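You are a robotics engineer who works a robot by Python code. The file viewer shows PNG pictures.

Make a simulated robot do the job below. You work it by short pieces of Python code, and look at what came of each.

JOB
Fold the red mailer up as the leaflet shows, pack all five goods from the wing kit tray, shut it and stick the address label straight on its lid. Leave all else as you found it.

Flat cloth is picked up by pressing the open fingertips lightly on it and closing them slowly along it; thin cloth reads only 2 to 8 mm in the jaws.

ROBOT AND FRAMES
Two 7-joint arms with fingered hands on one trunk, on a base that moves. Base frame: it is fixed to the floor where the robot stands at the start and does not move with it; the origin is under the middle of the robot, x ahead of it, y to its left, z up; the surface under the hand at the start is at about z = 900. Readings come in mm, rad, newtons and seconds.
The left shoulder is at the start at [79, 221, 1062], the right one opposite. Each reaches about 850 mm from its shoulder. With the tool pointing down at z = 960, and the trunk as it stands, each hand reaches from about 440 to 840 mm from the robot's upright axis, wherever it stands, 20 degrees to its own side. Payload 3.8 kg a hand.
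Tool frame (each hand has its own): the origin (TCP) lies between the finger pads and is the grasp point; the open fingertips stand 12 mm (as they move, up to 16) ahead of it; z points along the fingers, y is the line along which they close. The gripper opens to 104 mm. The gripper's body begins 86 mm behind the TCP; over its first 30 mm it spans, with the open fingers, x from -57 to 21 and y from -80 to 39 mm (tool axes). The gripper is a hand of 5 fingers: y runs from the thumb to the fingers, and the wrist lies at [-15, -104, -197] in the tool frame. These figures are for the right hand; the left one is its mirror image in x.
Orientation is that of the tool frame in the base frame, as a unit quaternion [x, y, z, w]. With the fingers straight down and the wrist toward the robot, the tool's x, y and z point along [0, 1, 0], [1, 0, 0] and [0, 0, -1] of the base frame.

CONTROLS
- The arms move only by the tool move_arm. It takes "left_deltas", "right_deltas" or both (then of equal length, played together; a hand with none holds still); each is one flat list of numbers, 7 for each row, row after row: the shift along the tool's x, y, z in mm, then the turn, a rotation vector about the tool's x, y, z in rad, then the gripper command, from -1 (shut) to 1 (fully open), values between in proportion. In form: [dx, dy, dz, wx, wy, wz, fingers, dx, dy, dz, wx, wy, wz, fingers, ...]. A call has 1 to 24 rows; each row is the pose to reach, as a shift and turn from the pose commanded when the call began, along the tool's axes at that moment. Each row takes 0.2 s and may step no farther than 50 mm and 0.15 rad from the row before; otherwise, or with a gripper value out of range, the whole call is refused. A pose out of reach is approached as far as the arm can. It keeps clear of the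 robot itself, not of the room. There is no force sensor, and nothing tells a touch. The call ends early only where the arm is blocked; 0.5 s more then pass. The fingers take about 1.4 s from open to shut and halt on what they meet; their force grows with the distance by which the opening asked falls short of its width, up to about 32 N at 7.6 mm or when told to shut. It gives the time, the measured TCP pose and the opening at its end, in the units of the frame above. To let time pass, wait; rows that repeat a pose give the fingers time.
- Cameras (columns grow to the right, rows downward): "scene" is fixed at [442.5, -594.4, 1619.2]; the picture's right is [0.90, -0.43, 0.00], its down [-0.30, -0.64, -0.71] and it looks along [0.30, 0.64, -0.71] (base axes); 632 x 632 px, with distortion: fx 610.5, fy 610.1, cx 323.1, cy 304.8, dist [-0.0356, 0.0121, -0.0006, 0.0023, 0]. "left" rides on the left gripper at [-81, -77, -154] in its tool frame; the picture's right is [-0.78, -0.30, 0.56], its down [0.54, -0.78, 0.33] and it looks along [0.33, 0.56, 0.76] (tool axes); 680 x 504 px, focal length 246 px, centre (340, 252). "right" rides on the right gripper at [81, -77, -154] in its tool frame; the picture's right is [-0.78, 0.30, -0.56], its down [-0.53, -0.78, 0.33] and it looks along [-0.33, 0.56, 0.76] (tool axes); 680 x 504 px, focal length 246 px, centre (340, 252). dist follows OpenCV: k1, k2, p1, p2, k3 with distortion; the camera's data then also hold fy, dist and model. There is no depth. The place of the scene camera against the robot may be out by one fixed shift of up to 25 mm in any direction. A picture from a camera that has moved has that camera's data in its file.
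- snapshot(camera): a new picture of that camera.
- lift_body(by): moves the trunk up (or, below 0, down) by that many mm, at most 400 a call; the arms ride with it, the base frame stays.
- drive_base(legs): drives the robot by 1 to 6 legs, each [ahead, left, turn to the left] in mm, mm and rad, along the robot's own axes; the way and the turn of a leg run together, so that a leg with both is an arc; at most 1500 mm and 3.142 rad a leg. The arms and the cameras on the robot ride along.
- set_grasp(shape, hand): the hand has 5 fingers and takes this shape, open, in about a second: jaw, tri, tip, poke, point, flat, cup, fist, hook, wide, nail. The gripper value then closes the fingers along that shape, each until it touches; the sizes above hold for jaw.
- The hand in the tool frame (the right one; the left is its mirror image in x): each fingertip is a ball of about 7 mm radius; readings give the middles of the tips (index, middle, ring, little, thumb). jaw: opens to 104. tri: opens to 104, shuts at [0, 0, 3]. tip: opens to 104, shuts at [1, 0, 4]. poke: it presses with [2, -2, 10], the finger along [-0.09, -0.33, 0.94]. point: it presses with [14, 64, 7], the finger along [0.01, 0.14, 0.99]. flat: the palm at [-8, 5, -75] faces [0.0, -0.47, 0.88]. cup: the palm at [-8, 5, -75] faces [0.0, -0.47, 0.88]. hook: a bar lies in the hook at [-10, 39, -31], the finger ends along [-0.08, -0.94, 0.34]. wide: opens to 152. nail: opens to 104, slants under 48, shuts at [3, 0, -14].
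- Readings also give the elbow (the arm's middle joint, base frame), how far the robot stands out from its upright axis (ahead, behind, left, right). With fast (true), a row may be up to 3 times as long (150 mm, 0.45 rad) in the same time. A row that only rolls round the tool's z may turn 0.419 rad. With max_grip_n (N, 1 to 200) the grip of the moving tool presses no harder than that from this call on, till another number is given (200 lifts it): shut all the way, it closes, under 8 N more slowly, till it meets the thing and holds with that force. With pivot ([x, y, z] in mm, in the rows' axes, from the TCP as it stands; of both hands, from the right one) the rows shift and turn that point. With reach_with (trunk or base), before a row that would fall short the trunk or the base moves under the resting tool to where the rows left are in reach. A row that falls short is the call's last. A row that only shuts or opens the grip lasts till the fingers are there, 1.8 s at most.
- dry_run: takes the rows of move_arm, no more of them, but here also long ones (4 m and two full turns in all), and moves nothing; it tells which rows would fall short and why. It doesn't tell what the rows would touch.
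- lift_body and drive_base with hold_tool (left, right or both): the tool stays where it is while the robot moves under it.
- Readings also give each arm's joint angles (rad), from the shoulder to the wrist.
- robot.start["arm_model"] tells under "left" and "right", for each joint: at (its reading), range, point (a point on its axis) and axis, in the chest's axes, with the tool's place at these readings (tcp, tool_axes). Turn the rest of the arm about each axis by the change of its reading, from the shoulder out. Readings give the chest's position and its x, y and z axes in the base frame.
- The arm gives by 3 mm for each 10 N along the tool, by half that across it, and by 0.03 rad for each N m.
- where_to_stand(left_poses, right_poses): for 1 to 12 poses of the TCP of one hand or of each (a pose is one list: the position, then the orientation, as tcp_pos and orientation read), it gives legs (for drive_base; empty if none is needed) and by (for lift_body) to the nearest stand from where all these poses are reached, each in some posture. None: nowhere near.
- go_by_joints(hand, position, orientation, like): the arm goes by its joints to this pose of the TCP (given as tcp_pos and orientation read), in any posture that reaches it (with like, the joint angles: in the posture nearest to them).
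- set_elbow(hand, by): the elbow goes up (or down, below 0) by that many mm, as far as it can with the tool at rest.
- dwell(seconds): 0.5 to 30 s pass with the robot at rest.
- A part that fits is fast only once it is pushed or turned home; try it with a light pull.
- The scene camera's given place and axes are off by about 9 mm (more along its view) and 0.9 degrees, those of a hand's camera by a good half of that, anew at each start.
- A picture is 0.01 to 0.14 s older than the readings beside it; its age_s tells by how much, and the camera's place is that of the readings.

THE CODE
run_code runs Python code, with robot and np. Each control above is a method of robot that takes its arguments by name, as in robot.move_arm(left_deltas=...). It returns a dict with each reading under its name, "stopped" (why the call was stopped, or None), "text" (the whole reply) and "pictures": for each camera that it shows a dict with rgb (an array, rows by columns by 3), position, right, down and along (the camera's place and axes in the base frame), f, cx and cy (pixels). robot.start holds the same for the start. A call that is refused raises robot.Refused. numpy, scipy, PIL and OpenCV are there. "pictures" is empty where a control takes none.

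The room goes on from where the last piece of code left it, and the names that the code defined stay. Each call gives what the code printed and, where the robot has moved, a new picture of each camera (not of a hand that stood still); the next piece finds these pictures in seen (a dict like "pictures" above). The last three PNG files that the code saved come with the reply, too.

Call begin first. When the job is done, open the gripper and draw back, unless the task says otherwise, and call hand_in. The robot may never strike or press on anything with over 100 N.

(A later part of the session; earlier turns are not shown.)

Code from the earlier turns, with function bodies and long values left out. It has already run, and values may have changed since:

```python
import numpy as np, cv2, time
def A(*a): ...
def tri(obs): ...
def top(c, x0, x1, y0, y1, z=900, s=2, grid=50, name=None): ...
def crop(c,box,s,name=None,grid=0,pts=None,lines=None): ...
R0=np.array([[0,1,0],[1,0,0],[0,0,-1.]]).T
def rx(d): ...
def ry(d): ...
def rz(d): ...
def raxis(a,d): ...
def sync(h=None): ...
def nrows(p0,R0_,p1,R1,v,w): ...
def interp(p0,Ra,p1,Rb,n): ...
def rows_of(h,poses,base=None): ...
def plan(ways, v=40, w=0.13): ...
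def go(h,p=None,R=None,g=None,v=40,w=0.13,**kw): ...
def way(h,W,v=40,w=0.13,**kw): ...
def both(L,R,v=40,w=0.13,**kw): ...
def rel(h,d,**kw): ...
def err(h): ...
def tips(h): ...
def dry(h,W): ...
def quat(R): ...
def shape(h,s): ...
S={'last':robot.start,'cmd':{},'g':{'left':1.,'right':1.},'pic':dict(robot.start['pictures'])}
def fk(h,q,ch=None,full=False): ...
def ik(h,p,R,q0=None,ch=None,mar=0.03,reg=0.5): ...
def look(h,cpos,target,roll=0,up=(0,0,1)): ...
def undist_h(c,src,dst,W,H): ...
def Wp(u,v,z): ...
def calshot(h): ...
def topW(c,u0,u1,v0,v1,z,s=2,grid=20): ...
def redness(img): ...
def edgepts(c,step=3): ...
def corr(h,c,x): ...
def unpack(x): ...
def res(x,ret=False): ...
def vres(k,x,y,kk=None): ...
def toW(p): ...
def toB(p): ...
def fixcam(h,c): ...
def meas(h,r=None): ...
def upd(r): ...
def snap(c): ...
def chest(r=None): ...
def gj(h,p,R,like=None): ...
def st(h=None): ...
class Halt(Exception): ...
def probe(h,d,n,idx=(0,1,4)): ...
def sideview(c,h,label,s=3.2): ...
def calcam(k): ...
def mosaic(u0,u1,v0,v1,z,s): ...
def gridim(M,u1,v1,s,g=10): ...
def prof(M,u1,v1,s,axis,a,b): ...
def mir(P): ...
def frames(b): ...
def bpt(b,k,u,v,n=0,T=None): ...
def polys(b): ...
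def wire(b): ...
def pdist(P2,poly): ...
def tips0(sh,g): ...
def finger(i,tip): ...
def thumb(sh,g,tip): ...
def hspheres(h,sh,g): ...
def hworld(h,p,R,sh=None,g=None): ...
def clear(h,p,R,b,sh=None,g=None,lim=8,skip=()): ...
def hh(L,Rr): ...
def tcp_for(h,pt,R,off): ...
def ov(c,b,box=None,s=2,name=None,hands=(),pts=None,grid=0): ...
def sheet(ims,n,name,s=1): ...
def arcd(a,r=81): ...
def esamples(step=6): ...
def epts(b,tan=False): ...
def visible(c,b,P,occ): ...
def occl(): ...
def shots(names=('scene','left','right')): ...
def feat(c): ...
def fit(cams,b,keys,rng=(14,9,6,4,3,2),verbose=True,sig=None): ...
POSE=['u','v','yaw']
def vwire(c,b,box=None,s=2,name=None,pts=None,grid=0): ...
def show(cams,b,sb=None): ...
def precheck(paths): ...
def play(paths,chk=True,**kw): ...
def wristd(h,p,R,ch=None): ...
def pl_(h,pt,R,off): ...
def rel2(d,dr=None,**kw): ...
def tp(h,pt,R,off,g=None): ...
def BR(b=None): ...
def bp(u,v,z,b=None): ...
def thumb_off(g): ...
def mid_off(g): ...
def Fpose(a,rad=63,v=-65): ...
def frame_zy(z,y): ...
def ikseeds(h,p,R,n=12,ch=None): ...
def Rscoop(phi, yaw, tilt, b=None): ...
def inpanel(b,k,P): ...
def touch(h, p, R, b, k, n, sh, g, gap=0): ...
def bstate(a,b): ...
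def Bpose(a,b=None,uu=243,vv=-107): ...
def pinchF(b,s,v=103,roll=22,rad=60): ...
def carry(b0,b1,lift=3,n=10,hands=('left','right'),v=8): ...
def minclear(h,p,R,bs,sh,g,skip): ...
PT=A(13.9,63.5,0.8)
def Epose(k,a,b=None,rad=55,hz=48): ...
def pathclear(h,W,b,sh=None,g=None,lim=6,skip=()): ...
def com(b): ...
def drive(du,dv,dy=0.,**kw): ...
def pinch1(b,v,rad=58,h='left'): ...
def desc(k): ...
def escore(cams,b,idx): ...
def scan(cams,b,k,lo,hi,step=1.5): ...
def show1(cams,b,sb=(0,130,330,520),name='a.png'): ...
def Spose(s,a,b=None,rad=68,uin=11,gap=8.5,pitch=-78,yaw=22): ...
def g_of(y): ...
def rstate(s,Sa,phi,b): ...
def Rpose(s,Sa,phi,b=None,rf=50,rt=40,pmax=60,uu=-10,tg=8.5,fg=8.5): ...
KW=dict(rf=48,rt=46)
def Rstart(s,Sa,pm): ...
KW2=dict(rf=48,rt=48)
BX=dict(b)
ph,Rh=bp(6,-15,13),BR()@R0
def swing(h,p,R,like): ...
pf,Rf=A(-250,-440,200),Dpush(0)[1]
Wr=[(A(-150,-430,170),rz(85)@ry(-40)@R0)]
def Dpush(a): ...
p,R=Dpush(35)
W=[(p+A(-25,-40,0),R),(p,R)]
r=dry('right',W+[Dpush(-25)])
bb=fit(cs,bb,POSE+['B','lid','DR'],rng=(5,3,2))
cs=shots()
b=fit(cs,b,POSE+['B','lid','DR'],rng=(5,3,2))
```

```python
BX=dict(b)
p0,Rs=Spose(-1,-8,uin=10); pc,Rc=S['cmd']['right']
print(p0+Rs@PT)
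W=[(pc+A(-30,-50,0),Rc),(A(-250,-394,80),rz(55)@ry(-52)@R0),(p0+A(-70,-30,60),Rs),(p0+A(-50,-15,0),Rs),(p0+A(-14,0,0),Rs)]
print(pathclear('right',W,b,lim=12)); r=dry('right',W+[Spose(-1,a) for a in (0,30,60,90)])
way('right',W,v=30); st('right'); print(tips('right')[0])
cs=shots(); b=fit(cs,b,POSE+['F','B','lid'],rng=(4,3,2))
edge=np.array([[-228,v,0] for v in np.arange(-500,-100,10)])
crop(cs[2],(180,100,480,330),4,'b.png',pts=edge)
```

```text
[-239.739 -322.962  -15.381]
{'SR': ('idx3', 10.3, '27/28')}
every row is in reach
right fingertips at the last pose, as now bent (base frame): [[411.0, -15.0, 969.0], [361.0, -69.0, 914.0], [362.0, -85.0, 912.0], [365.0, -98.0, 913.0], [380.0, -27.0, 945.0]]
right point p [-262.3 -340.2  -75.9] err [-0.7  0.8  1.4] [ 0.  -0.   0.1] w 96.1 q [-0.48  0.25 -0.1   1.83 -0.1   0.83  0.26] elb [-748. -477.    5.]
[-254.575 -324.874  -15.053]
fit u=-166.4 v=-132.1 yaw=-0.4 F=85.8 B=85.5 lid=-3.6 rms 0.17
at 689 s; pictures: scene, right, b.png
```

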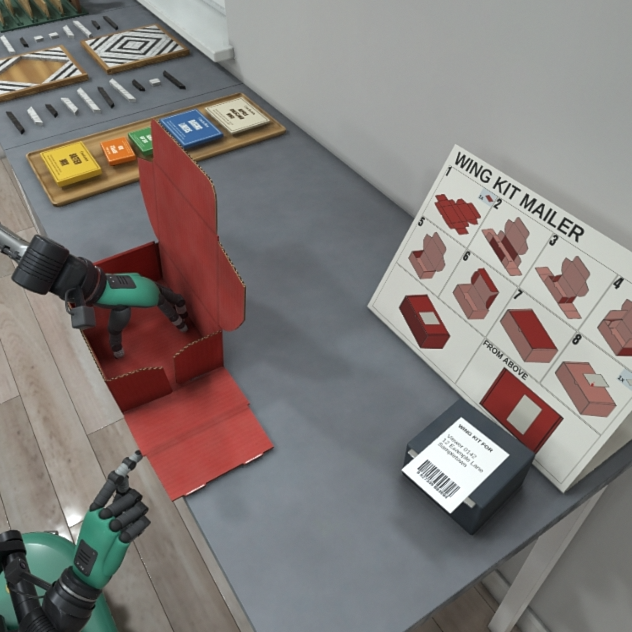

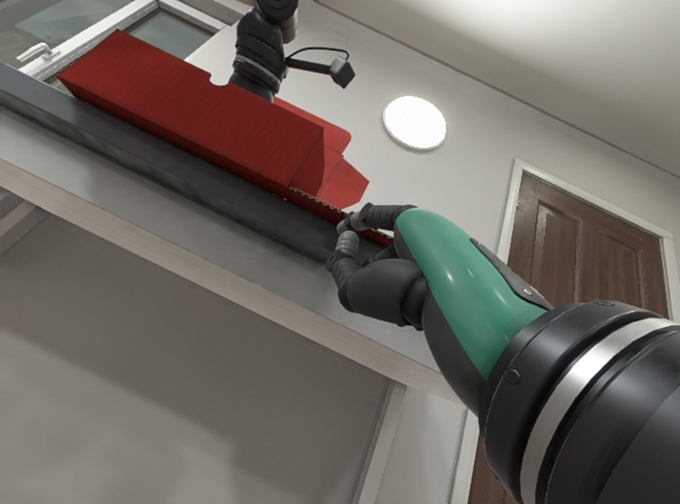

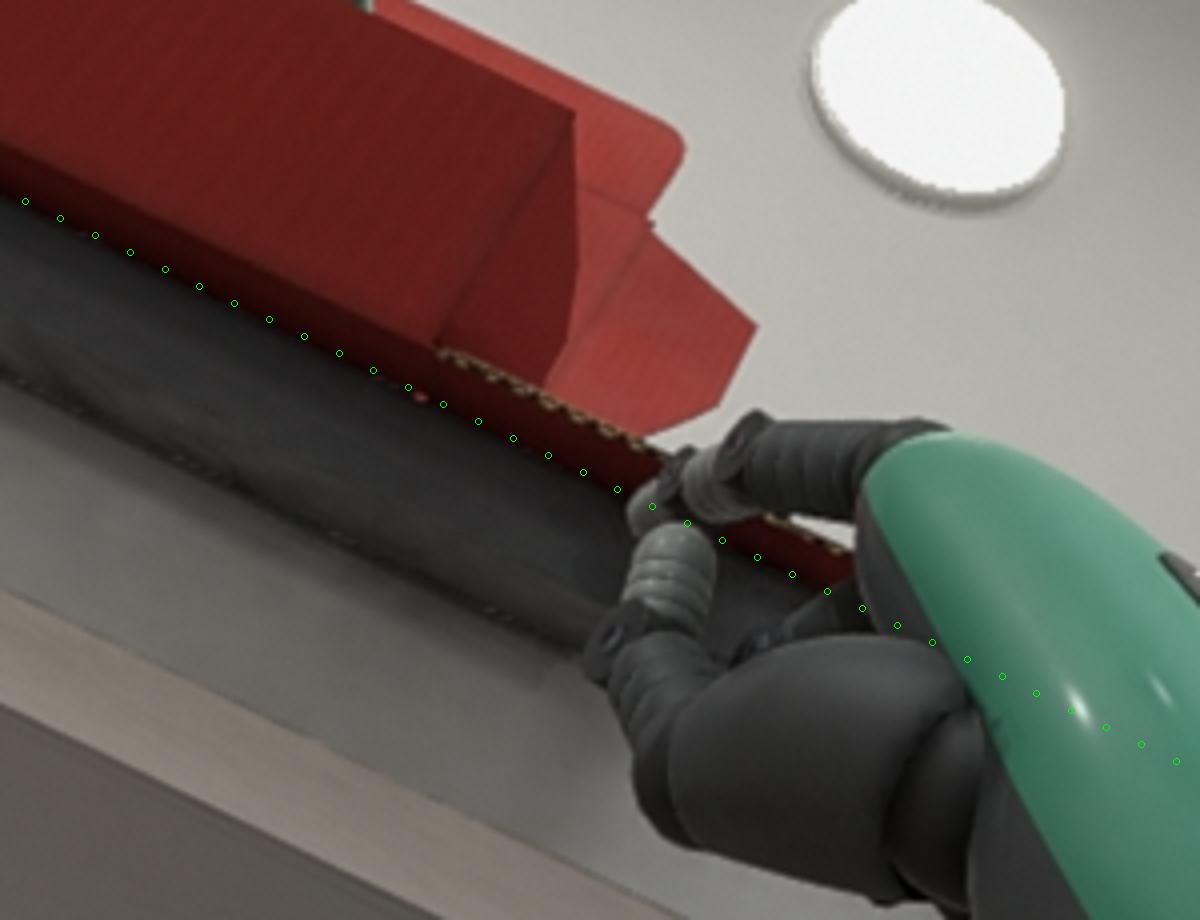

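```python
way('right',[Spose(-1,-8,uin=10.5)],v=6)
way('right',[Spose(-1,a,uin=u) for a,u in [(-3,10.5),(2,11),(8,12.5),(15,14),(25,14),(35,14),(45,14),(53,14),(60,14)]],v=7)
st()
cs=shots(); b=scan(cs,b,'SR',40,75); b=scan(cs,b,'eFR',75,95,1); b=fit(cs,b,POSE+['F','B','SR','eFR','eBR'],rng=(5,3,2)); show1(cs,b)
print(clear('left',*meas('left'),dict(b,SR=90),'jaw',0.85,lim=30))
```

```text
left jaw p [-161.  -148.3   12. ] err [-0.2 -1.2  8. ] [ 0.1 -1.   0.1] w 89.4 q [ 1.28  0.6  -1.28  2.01  0.63 -1.56  1.27] elb [-373.  177.  159.]
right point p [-244.8 -317.3   -4.6] err [-1.3 -1.1  0.2] [ 0.2 -0.2  0.1] w 0.0 q [-0.49  0.25 -0.12  2.08 -0.11  0.6   0.26] elb [-749. -479.    5.]
scan SR 62.5 peak/median 2.8
scan eFR 84.0 peak/median 1.5
fit u=-166.7 v=-132.2 yaw=-0.4 F=86.1 B=85.5 SR=61.6 eFR=84.1 eBR=88.8 rms 0.16
{'base': ('th3', -2.4), 'F': ('th3', 23.5), 'B': ('mid2', 6.3), 'lid': ('mid1', 24.3), 'IR': ('cam', 4.5), 'table': ('th3', -0.6)}
at 694 s; pictures: scene, right, a.png
```

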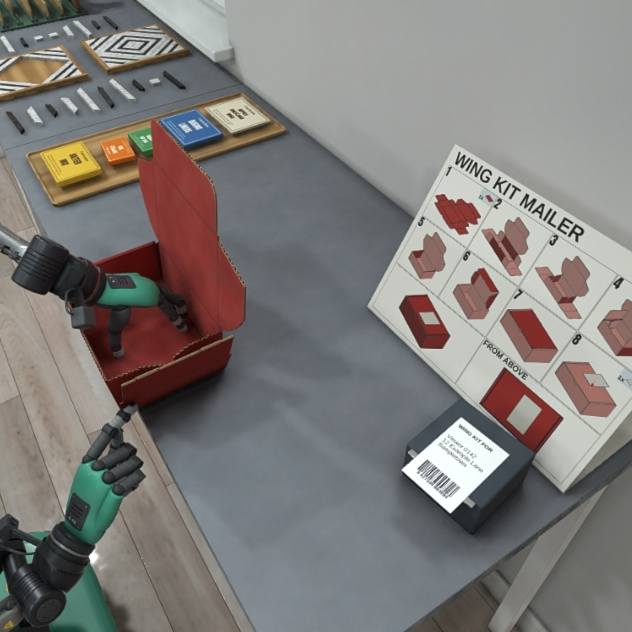

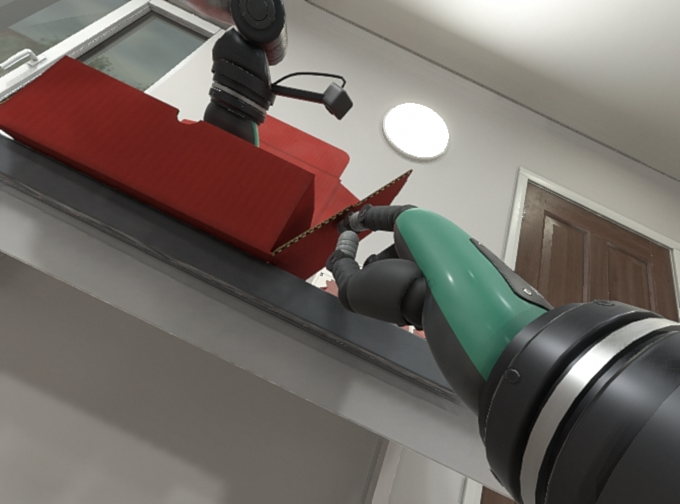

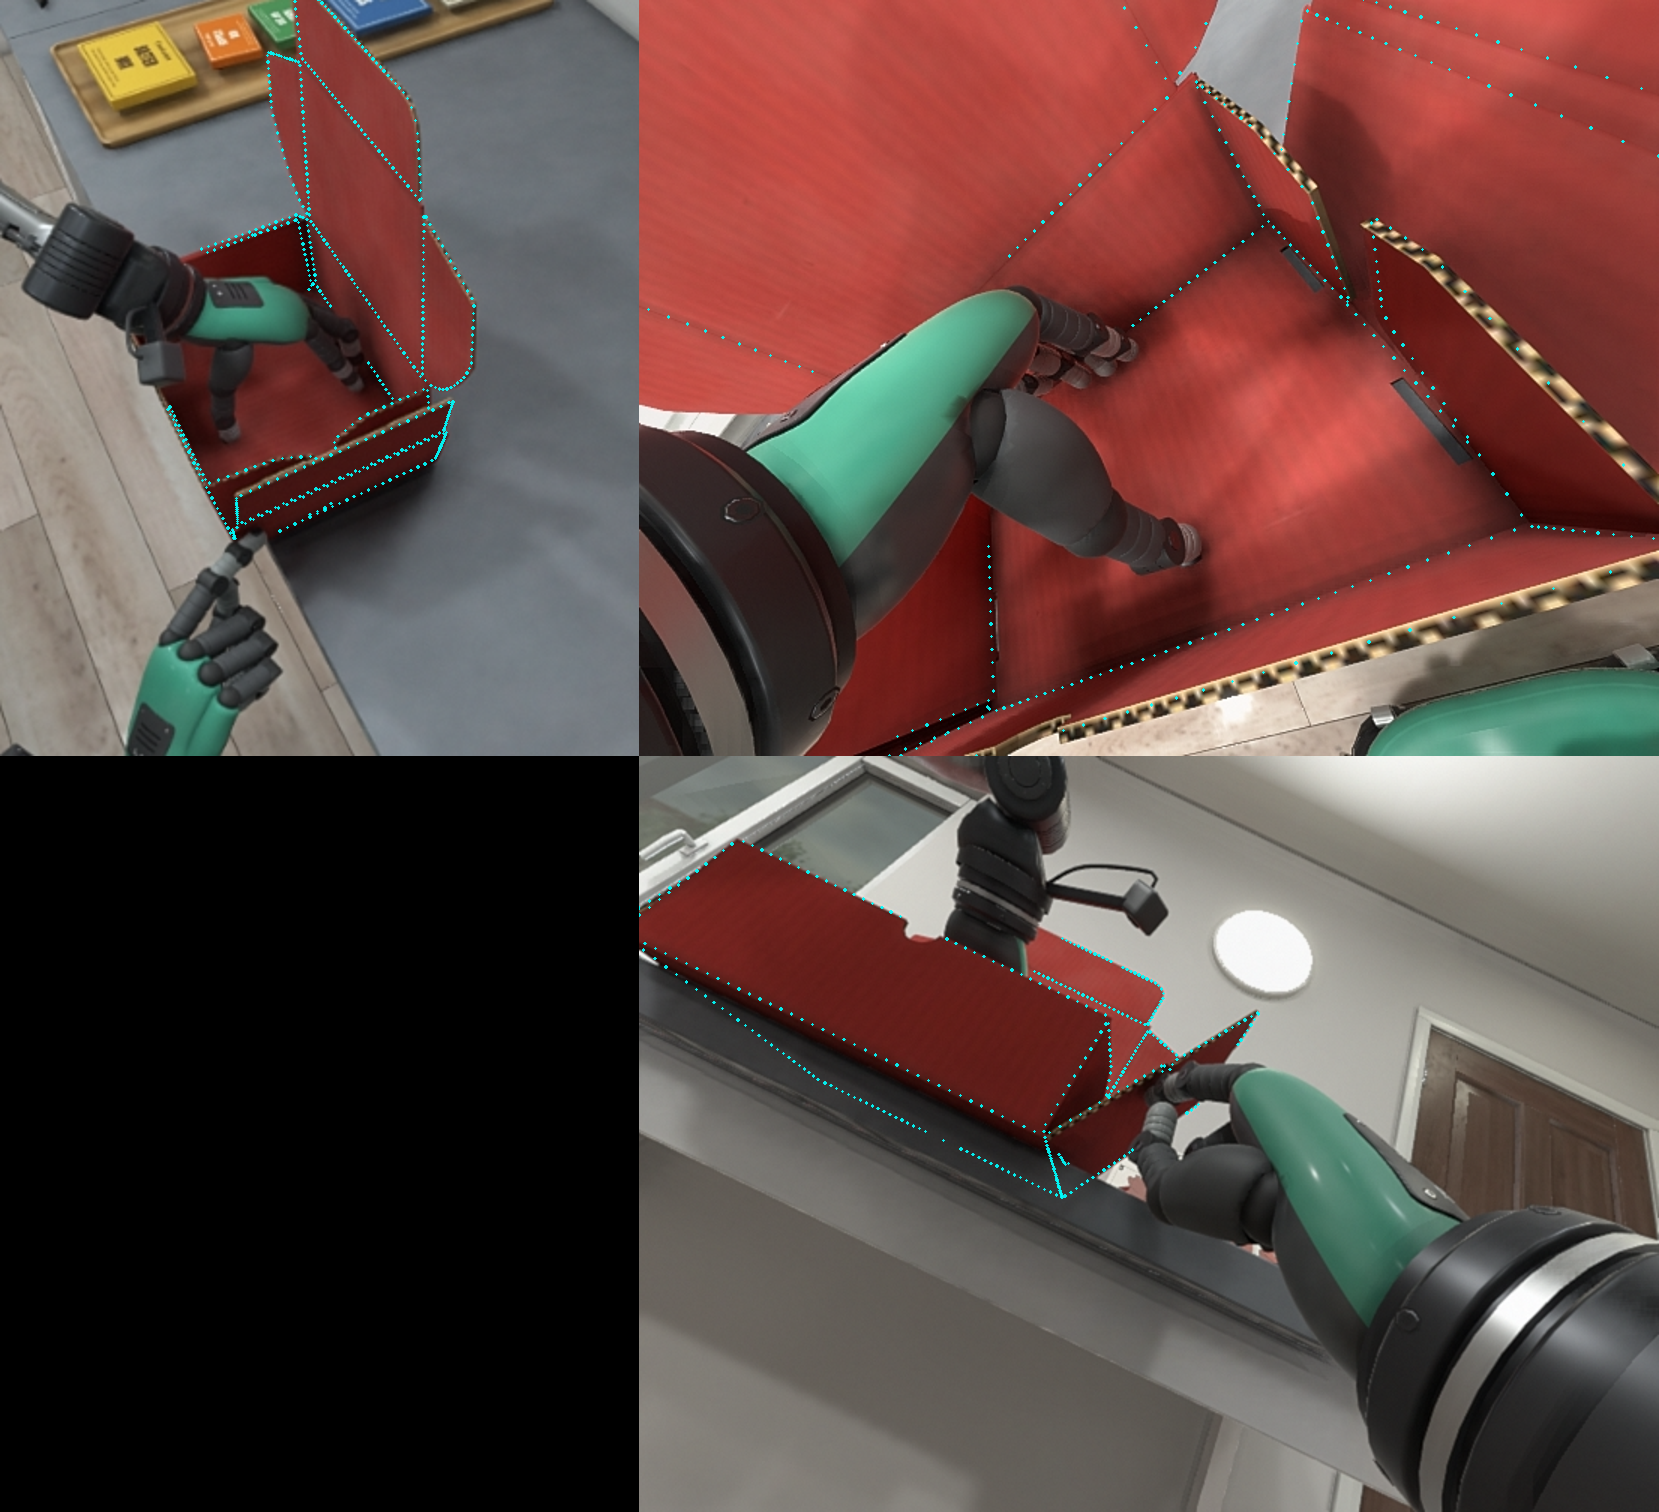

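```python
way('right',[Spose(-1,a,uin=14) for a in (68,77)],v=7)
way('right',[Spose(-1,a,uin=14) for a in (66,55,45,36,30)],v=8)
rel('left',(0,0,16),v=5)
cs=shots(); b=scan(cs,b,'SR',30,60); b=fit(cs,b,POSE+['F','B','SR'],rng=(5,3,2)); BX=dict(b)
ph,Rh=bp(6,50,13,b),BR(b)@R0
print(clear('left',ph,Rh,b,'jaw',0.85,lim=20))
way('left',[(ph+A(0,0,8),Rh)],v=20); go('left',ph+A(0,0,2),v=10); go('left',ph+A(0,0,-9),v=4); st('left')
way('right',[Spose(-1,a,uin=15) for a in (40,50,60,70,78,84,88.5)],v=7)
cs=shots(); b=scan(cs,b,'SR',75,95,1); b['eFR']=89; b['eBR']=89.5; b=fit(cs,b,POSE+['F','B','SR'],rng=(5,3,2)); show1(cs,b)
way('right',[Spose(-1,a,uin=15) for a in (80,70,60,50,42)],v=8)
cs=shots(); b=scan(cs,b,'SR',45,75,1); b=fit(cs,b,POSE+['F','B','SR'],rng=(5,3,2)); BX=dict(b)
```

```text
scan SR 43.5 peak/median 2.7
fit u=-166.1 v=-132.1 yaw=-0.5 F=85.7 B=85.6 SR=43.8 rms 0.17
{'base': ('idx3', -1.5), 'B': ('mid2', 5.8), 'eBL': ('lit1', 17.4), 'PL': ('lit1', 13.3), 'IL': ('lit1', 13.3), 'table': ('idx3', 0.3)}
left jaw p [-160.1  -83.6   12.9] err [-0.4 -1.5  8.9] [ 0.1 -1.3  0.2] w 93.9 q [ 1.21  0.81 -1.22  2.09  0.66 -1.47  1.18] elb [-412.  225.  167.]
scan SR 88.0 peak/median 2.1
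fit u=-165.8 v=-133.1 yaw=-0.5 F=86.0 B=85.6 SR=88.3 rms 0.17
scan SR 51.0 peak/median 2.5
fit u=-166.4 v=-133.1 yaw=-0.5 F=85.7 B=85.6 SR=51.7 rms 0.15
at 709 s; pictures: scene, right, left, a.png
```

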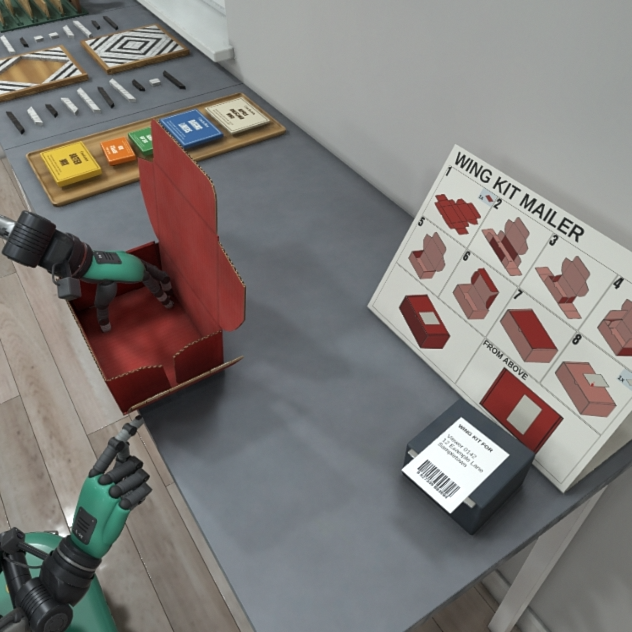

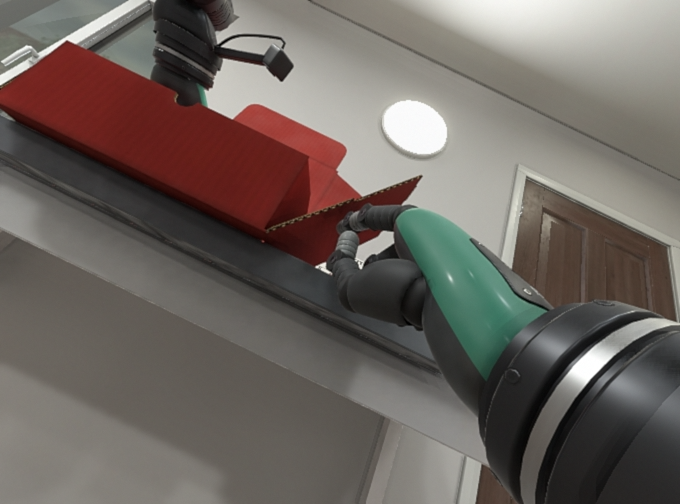

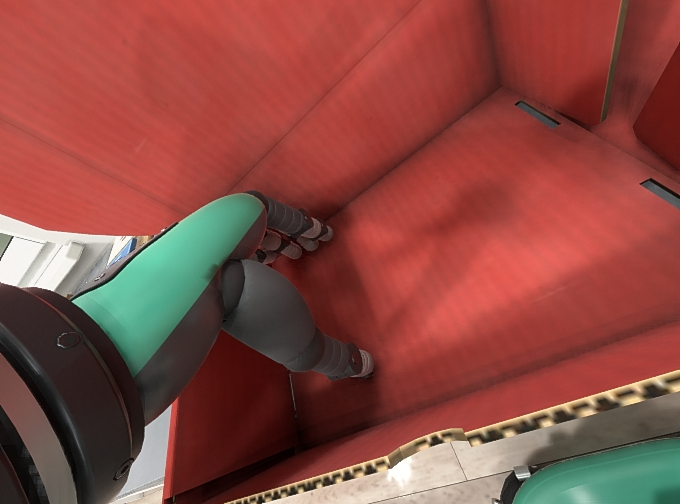

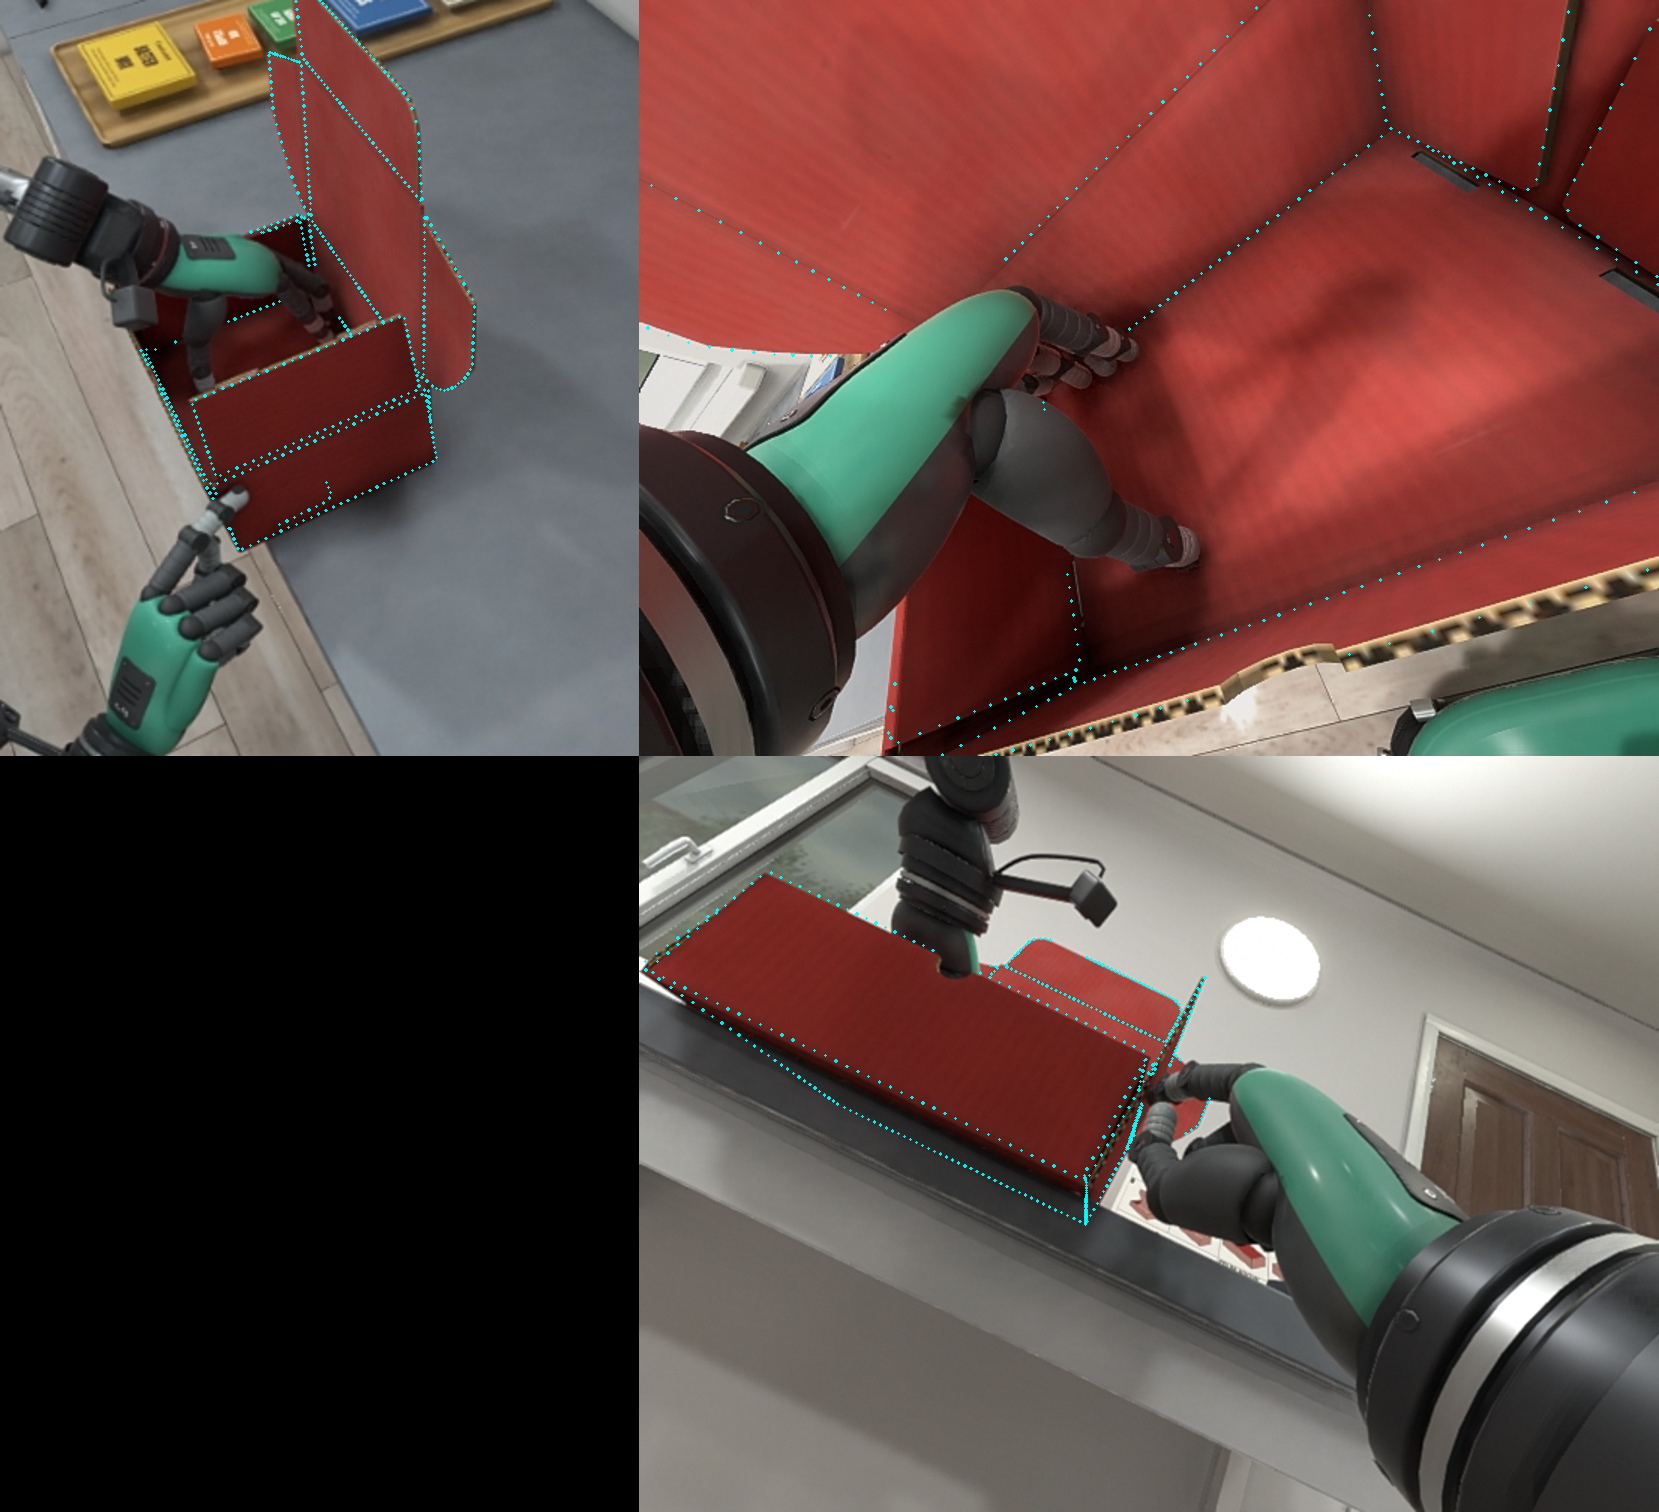

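```python
ps,Rs_,gs=Rstart(-1,48,50); pc,Rc=S['cmd']['right']
W1=[(pc+A(-45,-15,0),Rc),(A(-310,-396,70),rz(50)@ry(-55)@R0),(A(-280,-416,110),rz(75)@ry(-45)@R0)]
print(pathclear('right',W1,b,lim=12)); r=dry('right',W1+[(ps+A(0,-20,30),Rs_),(ps,Rs_)]+[Rpose(-1,90,f,**KW)[:2] for f in (0,60,120,180)])
way('right',W1,v=30); shape('right','jaw'); st('right')
W2=[(ps+A(-40,-28,25),Rs_,gs),(ps+A(0,-22,15),Rs_,gs),(ps,Rs_,gs)]
print(pathclear('right',W2,b,lim=12)); print(ps,clear('right',ps,Rs_,b,'jaw',gs,lim=20))
for f in (0,60,90,120,180):
    p,R,g=Rpose(-1,90,f,**KW); bb=rstate(-1,90,f,b); print(f,hh((*meas('left'),'jaw',0.85),(p,R,'jaw',g)),{k:v for k,v in clear('left',*meas('left'),bb,'jaw',0.85,lim=30).items() if k[-1]=='R'})
```

```text
{}
every row is in reach
right fingertips at the last pose, as now bent (base frame): [[450.0, 65.0, 935.0], [481.0, 3.0, 998.0], [496.0, 2.0, 1004.0], [508.0, 4.0, 1008.0], [449.0, 35.0, 965.0]]
right jaw p [-282.7 -416.2  109.2] err [-2.7 -0.2 -0.8] [ 0.   0.1 -0. ] w 95.6 q [-1.05  1.36  0.98  2.07 -0.24  0.98  1.49] elb [-637. -700.  225.]
{'IR': ('mid2', 10.0, '9/10'), 'table': ('th3', 10.3, '9/10')}
[-178.697 -395.222   58.214] {'IR': ('mid2', 10.0), 'table': ('th3', 10.3)}
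0 (92.1, 'cam', 'idx3') {}
60 (62.1, 'cam', 'idx3') {'IR': ('cam', 21.8)}
90 (62.9, 'cam', 'idx2') {}
120 (64.3, 'cam', 'idx1') {}
180 (56.7, 'cam', 'idx1') {}
at 713 s; pictures: scene, right
```

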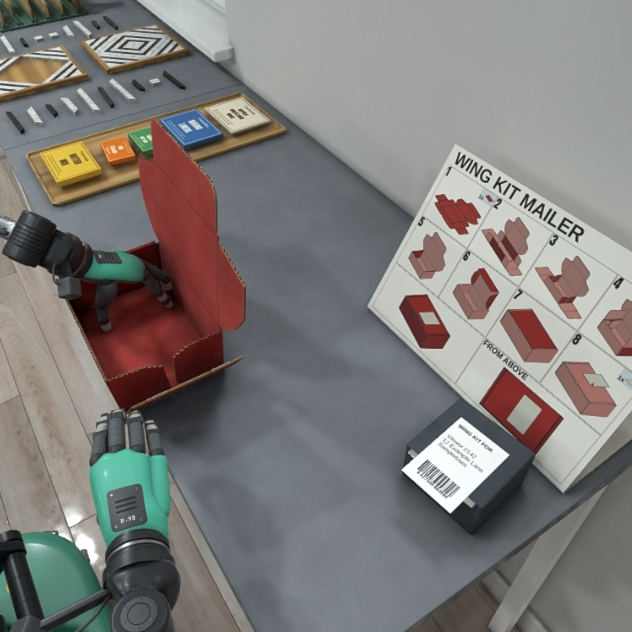

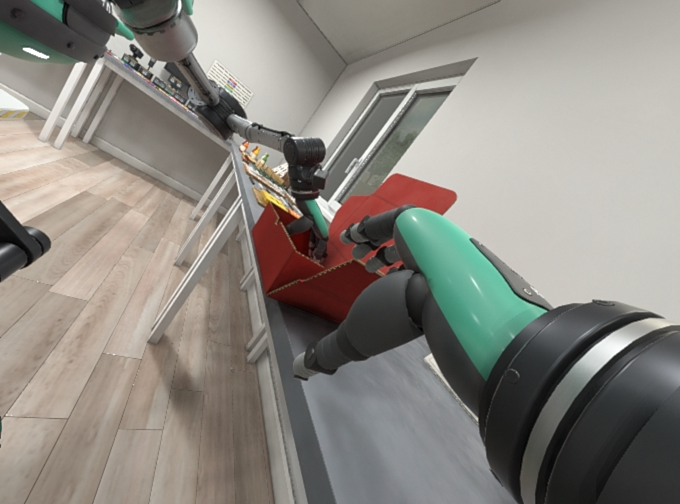

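```python
way('right',W2,v=20)
way('right',[Rstart(-1,Sa,pm) for Sa,pm in [(55,50),(65,52),(75,56),(85,60)]]+[Rpose(-1,90,f,**KW) for f in (0,10,20,30,40,50)],v=8)
st('right')
way('right',[Rpose(-1,90,f,**KW) for f in (60,70,80,90,100,110)],v=9)
st(); print(S['last']['right_fingertips'])
cs=shots(); b=rstate(-1,90,102,b); b=scan(cs,b,'IR',30,80); b=fit(cs,b,POSE+['F','B','SR','IR'],rng=(5,3,2)); show1(cs,b)
```

```text
right jaw p [-177.  -252.6   88.2] err [ 0.4 -1.2  1.1] [ 0.5 -0.2 -0.3] w 83.2 q [-1.16  2.4   0.62  1.56  0.83  1.23  0.7 ] elb [-383. -595.  305.]
left jaw p [-157.9  -84.1   12.9] err [ 1.8 -2.   8.9] [-0.2 -1.   0.4] w 91.1 q [ 1.22  0.81 -1.24  2.08  0.67 -1.45  1.18] elb [-411.  223.  172.]
right jaw p [-177.9 -237.7   61.5] err [-0.6 -0.1  0.1] [ 0.2 -0.1  0.1] w 66.7 q [-0.94  2.48  0.56  1.68  0.56  0.84  0.96] elb [-390. -580.  358.]
[[5.7, 39.2, 3.3], [-11.1, 41.0, 3.9], [-26.8, 36.6, -0.3], [-43.5, 38.6, -11.7], [-0.3, -37.3, 4.2]]
scan IR 52.5 peak/median 2.1
fit u=-166.2 v=-133.7 yaw=-0.5 F=85.4 B=85.8 SR=91.7 IR=51.0 rms 0.16
at 725 s; pictures: scene, right, a.png
```

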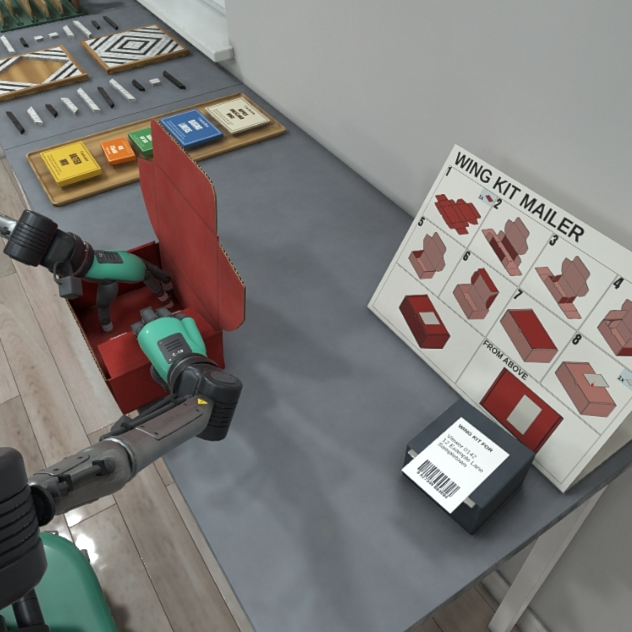

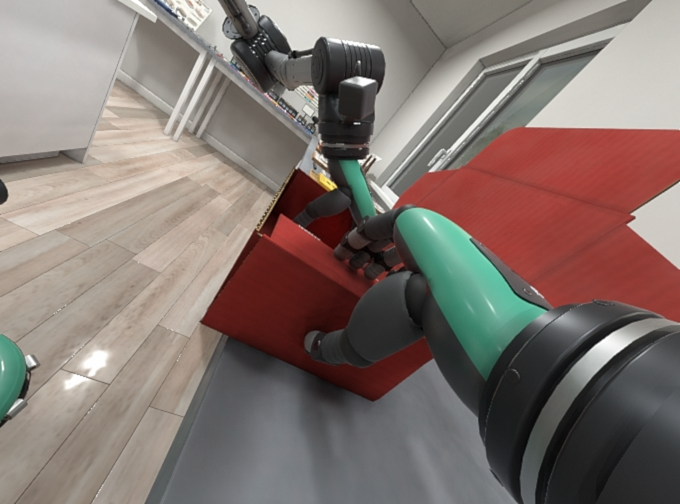

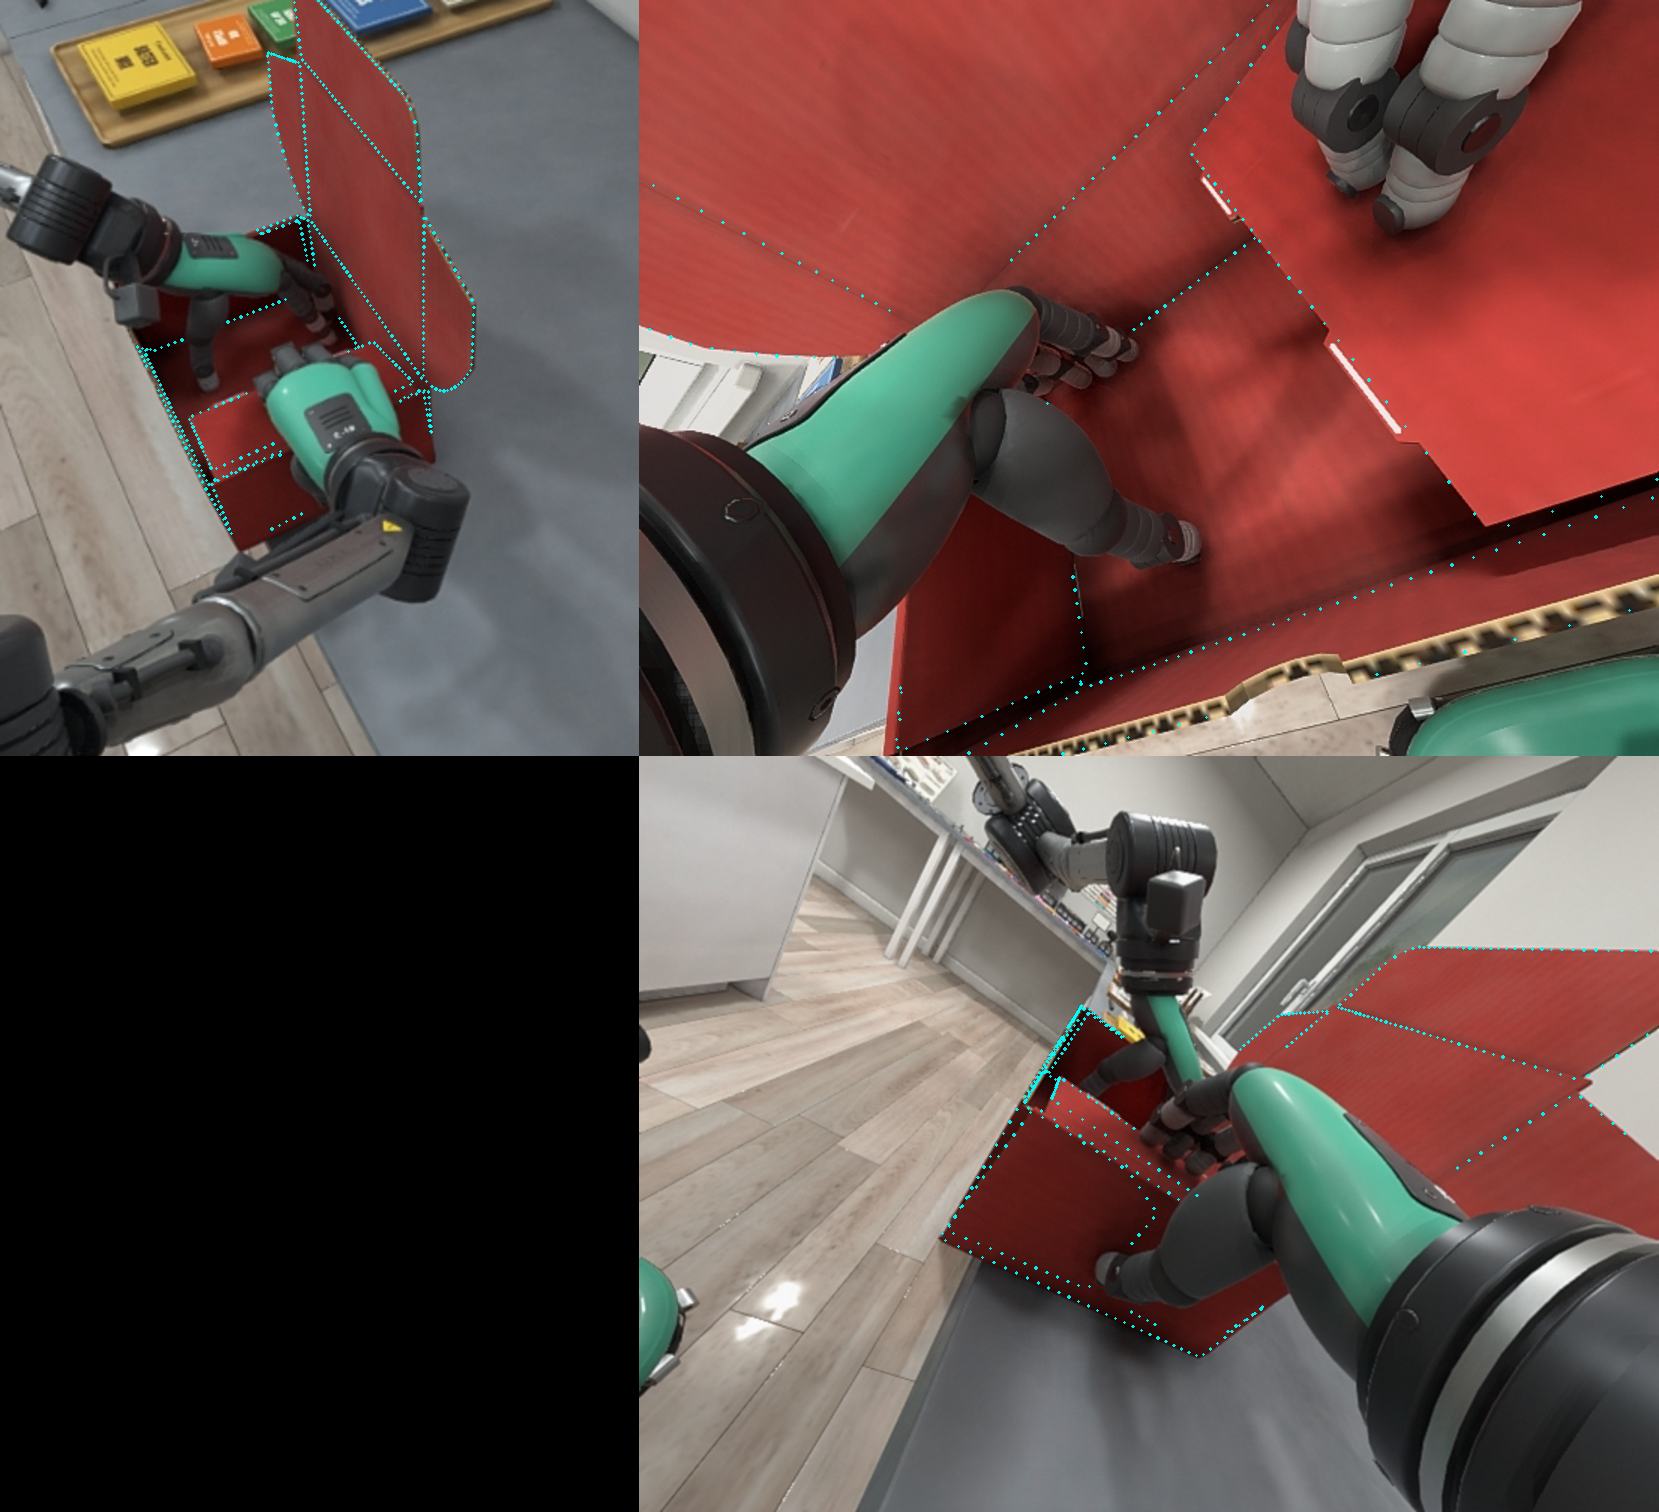

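```python
def up(P,dz): return (P[0]+A(0,0,dz),)+tuple(P[1:])
way('right',[up(Rpose(-1,90,f,**KW),dz) for f,dz in ((120,0),(130,0),(140,0),(150,0.5),(160,1),(168,2))],v=9)
st('right')
p,R,g=Rpose(-1,90,180,**KW2); p1,R1,g1=Rpose(-1,90,176,**KW)
way('right',[(p1+A(0,0,3),R1,-0.76),(p+A(0,0,5),R,-0.88)],v=9)
print(S['last']['right_width'],err('right'))
go('right',g=-1); print(S['last']['right_width'],err('right'))
for i in range(2):
    if S['last']['right_width']>10:
        rel('right',(0,0,3),v=4); print(S['last']['right_width'],err('right'))
st('right')
cs=shots(); b=rstate(-1,90,180,b); b=fit(cs,b,POSE+['F','B','SR'],rng=(4,3,2)); show1(cs,b)
crop(cs[1],(440,40,680,260),4,'b.png')
```

```text
right jaw p [-177.1 -251.1   44.5] err [ 0.3 -1.   0.5] [ 0.2 -0.  -0.2] w 37.1 q [-0.88  2.56  0.72  1.71 -0.31  0.68  1.84] elb [-389. -554.  387.]
25.2 (array([-0.6,  2.1, -1.1]), array([-0. , -0.1, -0.3]))
21.7 (array([-0.6,  2.1, -0.8]), array([ 0.1, -0. , -0.3]))
19.7 (array([-1.5, -0.1, -1.7]), array([ 0.1, -0. , -0.3]))
14.7 (array([-0. , -1.6, -2.2]), array([ 0.1, -0. , -0.2]))
right jaw p [-177.5 -256.4   48. ] err [-0.  -1.6 -2.2] [ 0.1 -0.  -0.2] w 14.7 q [-0.89  2.52  0.79  1.72 -0.49  0.72  1.99] elb [-387. -564.  377.]
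fit u=-166.3 v=-132.6 yaw=-0.5 F=86.0 B=86.6 SR=87.0(?2) rms 0.16
at 731 s; pictures: scene, right, a.png, b.png
```

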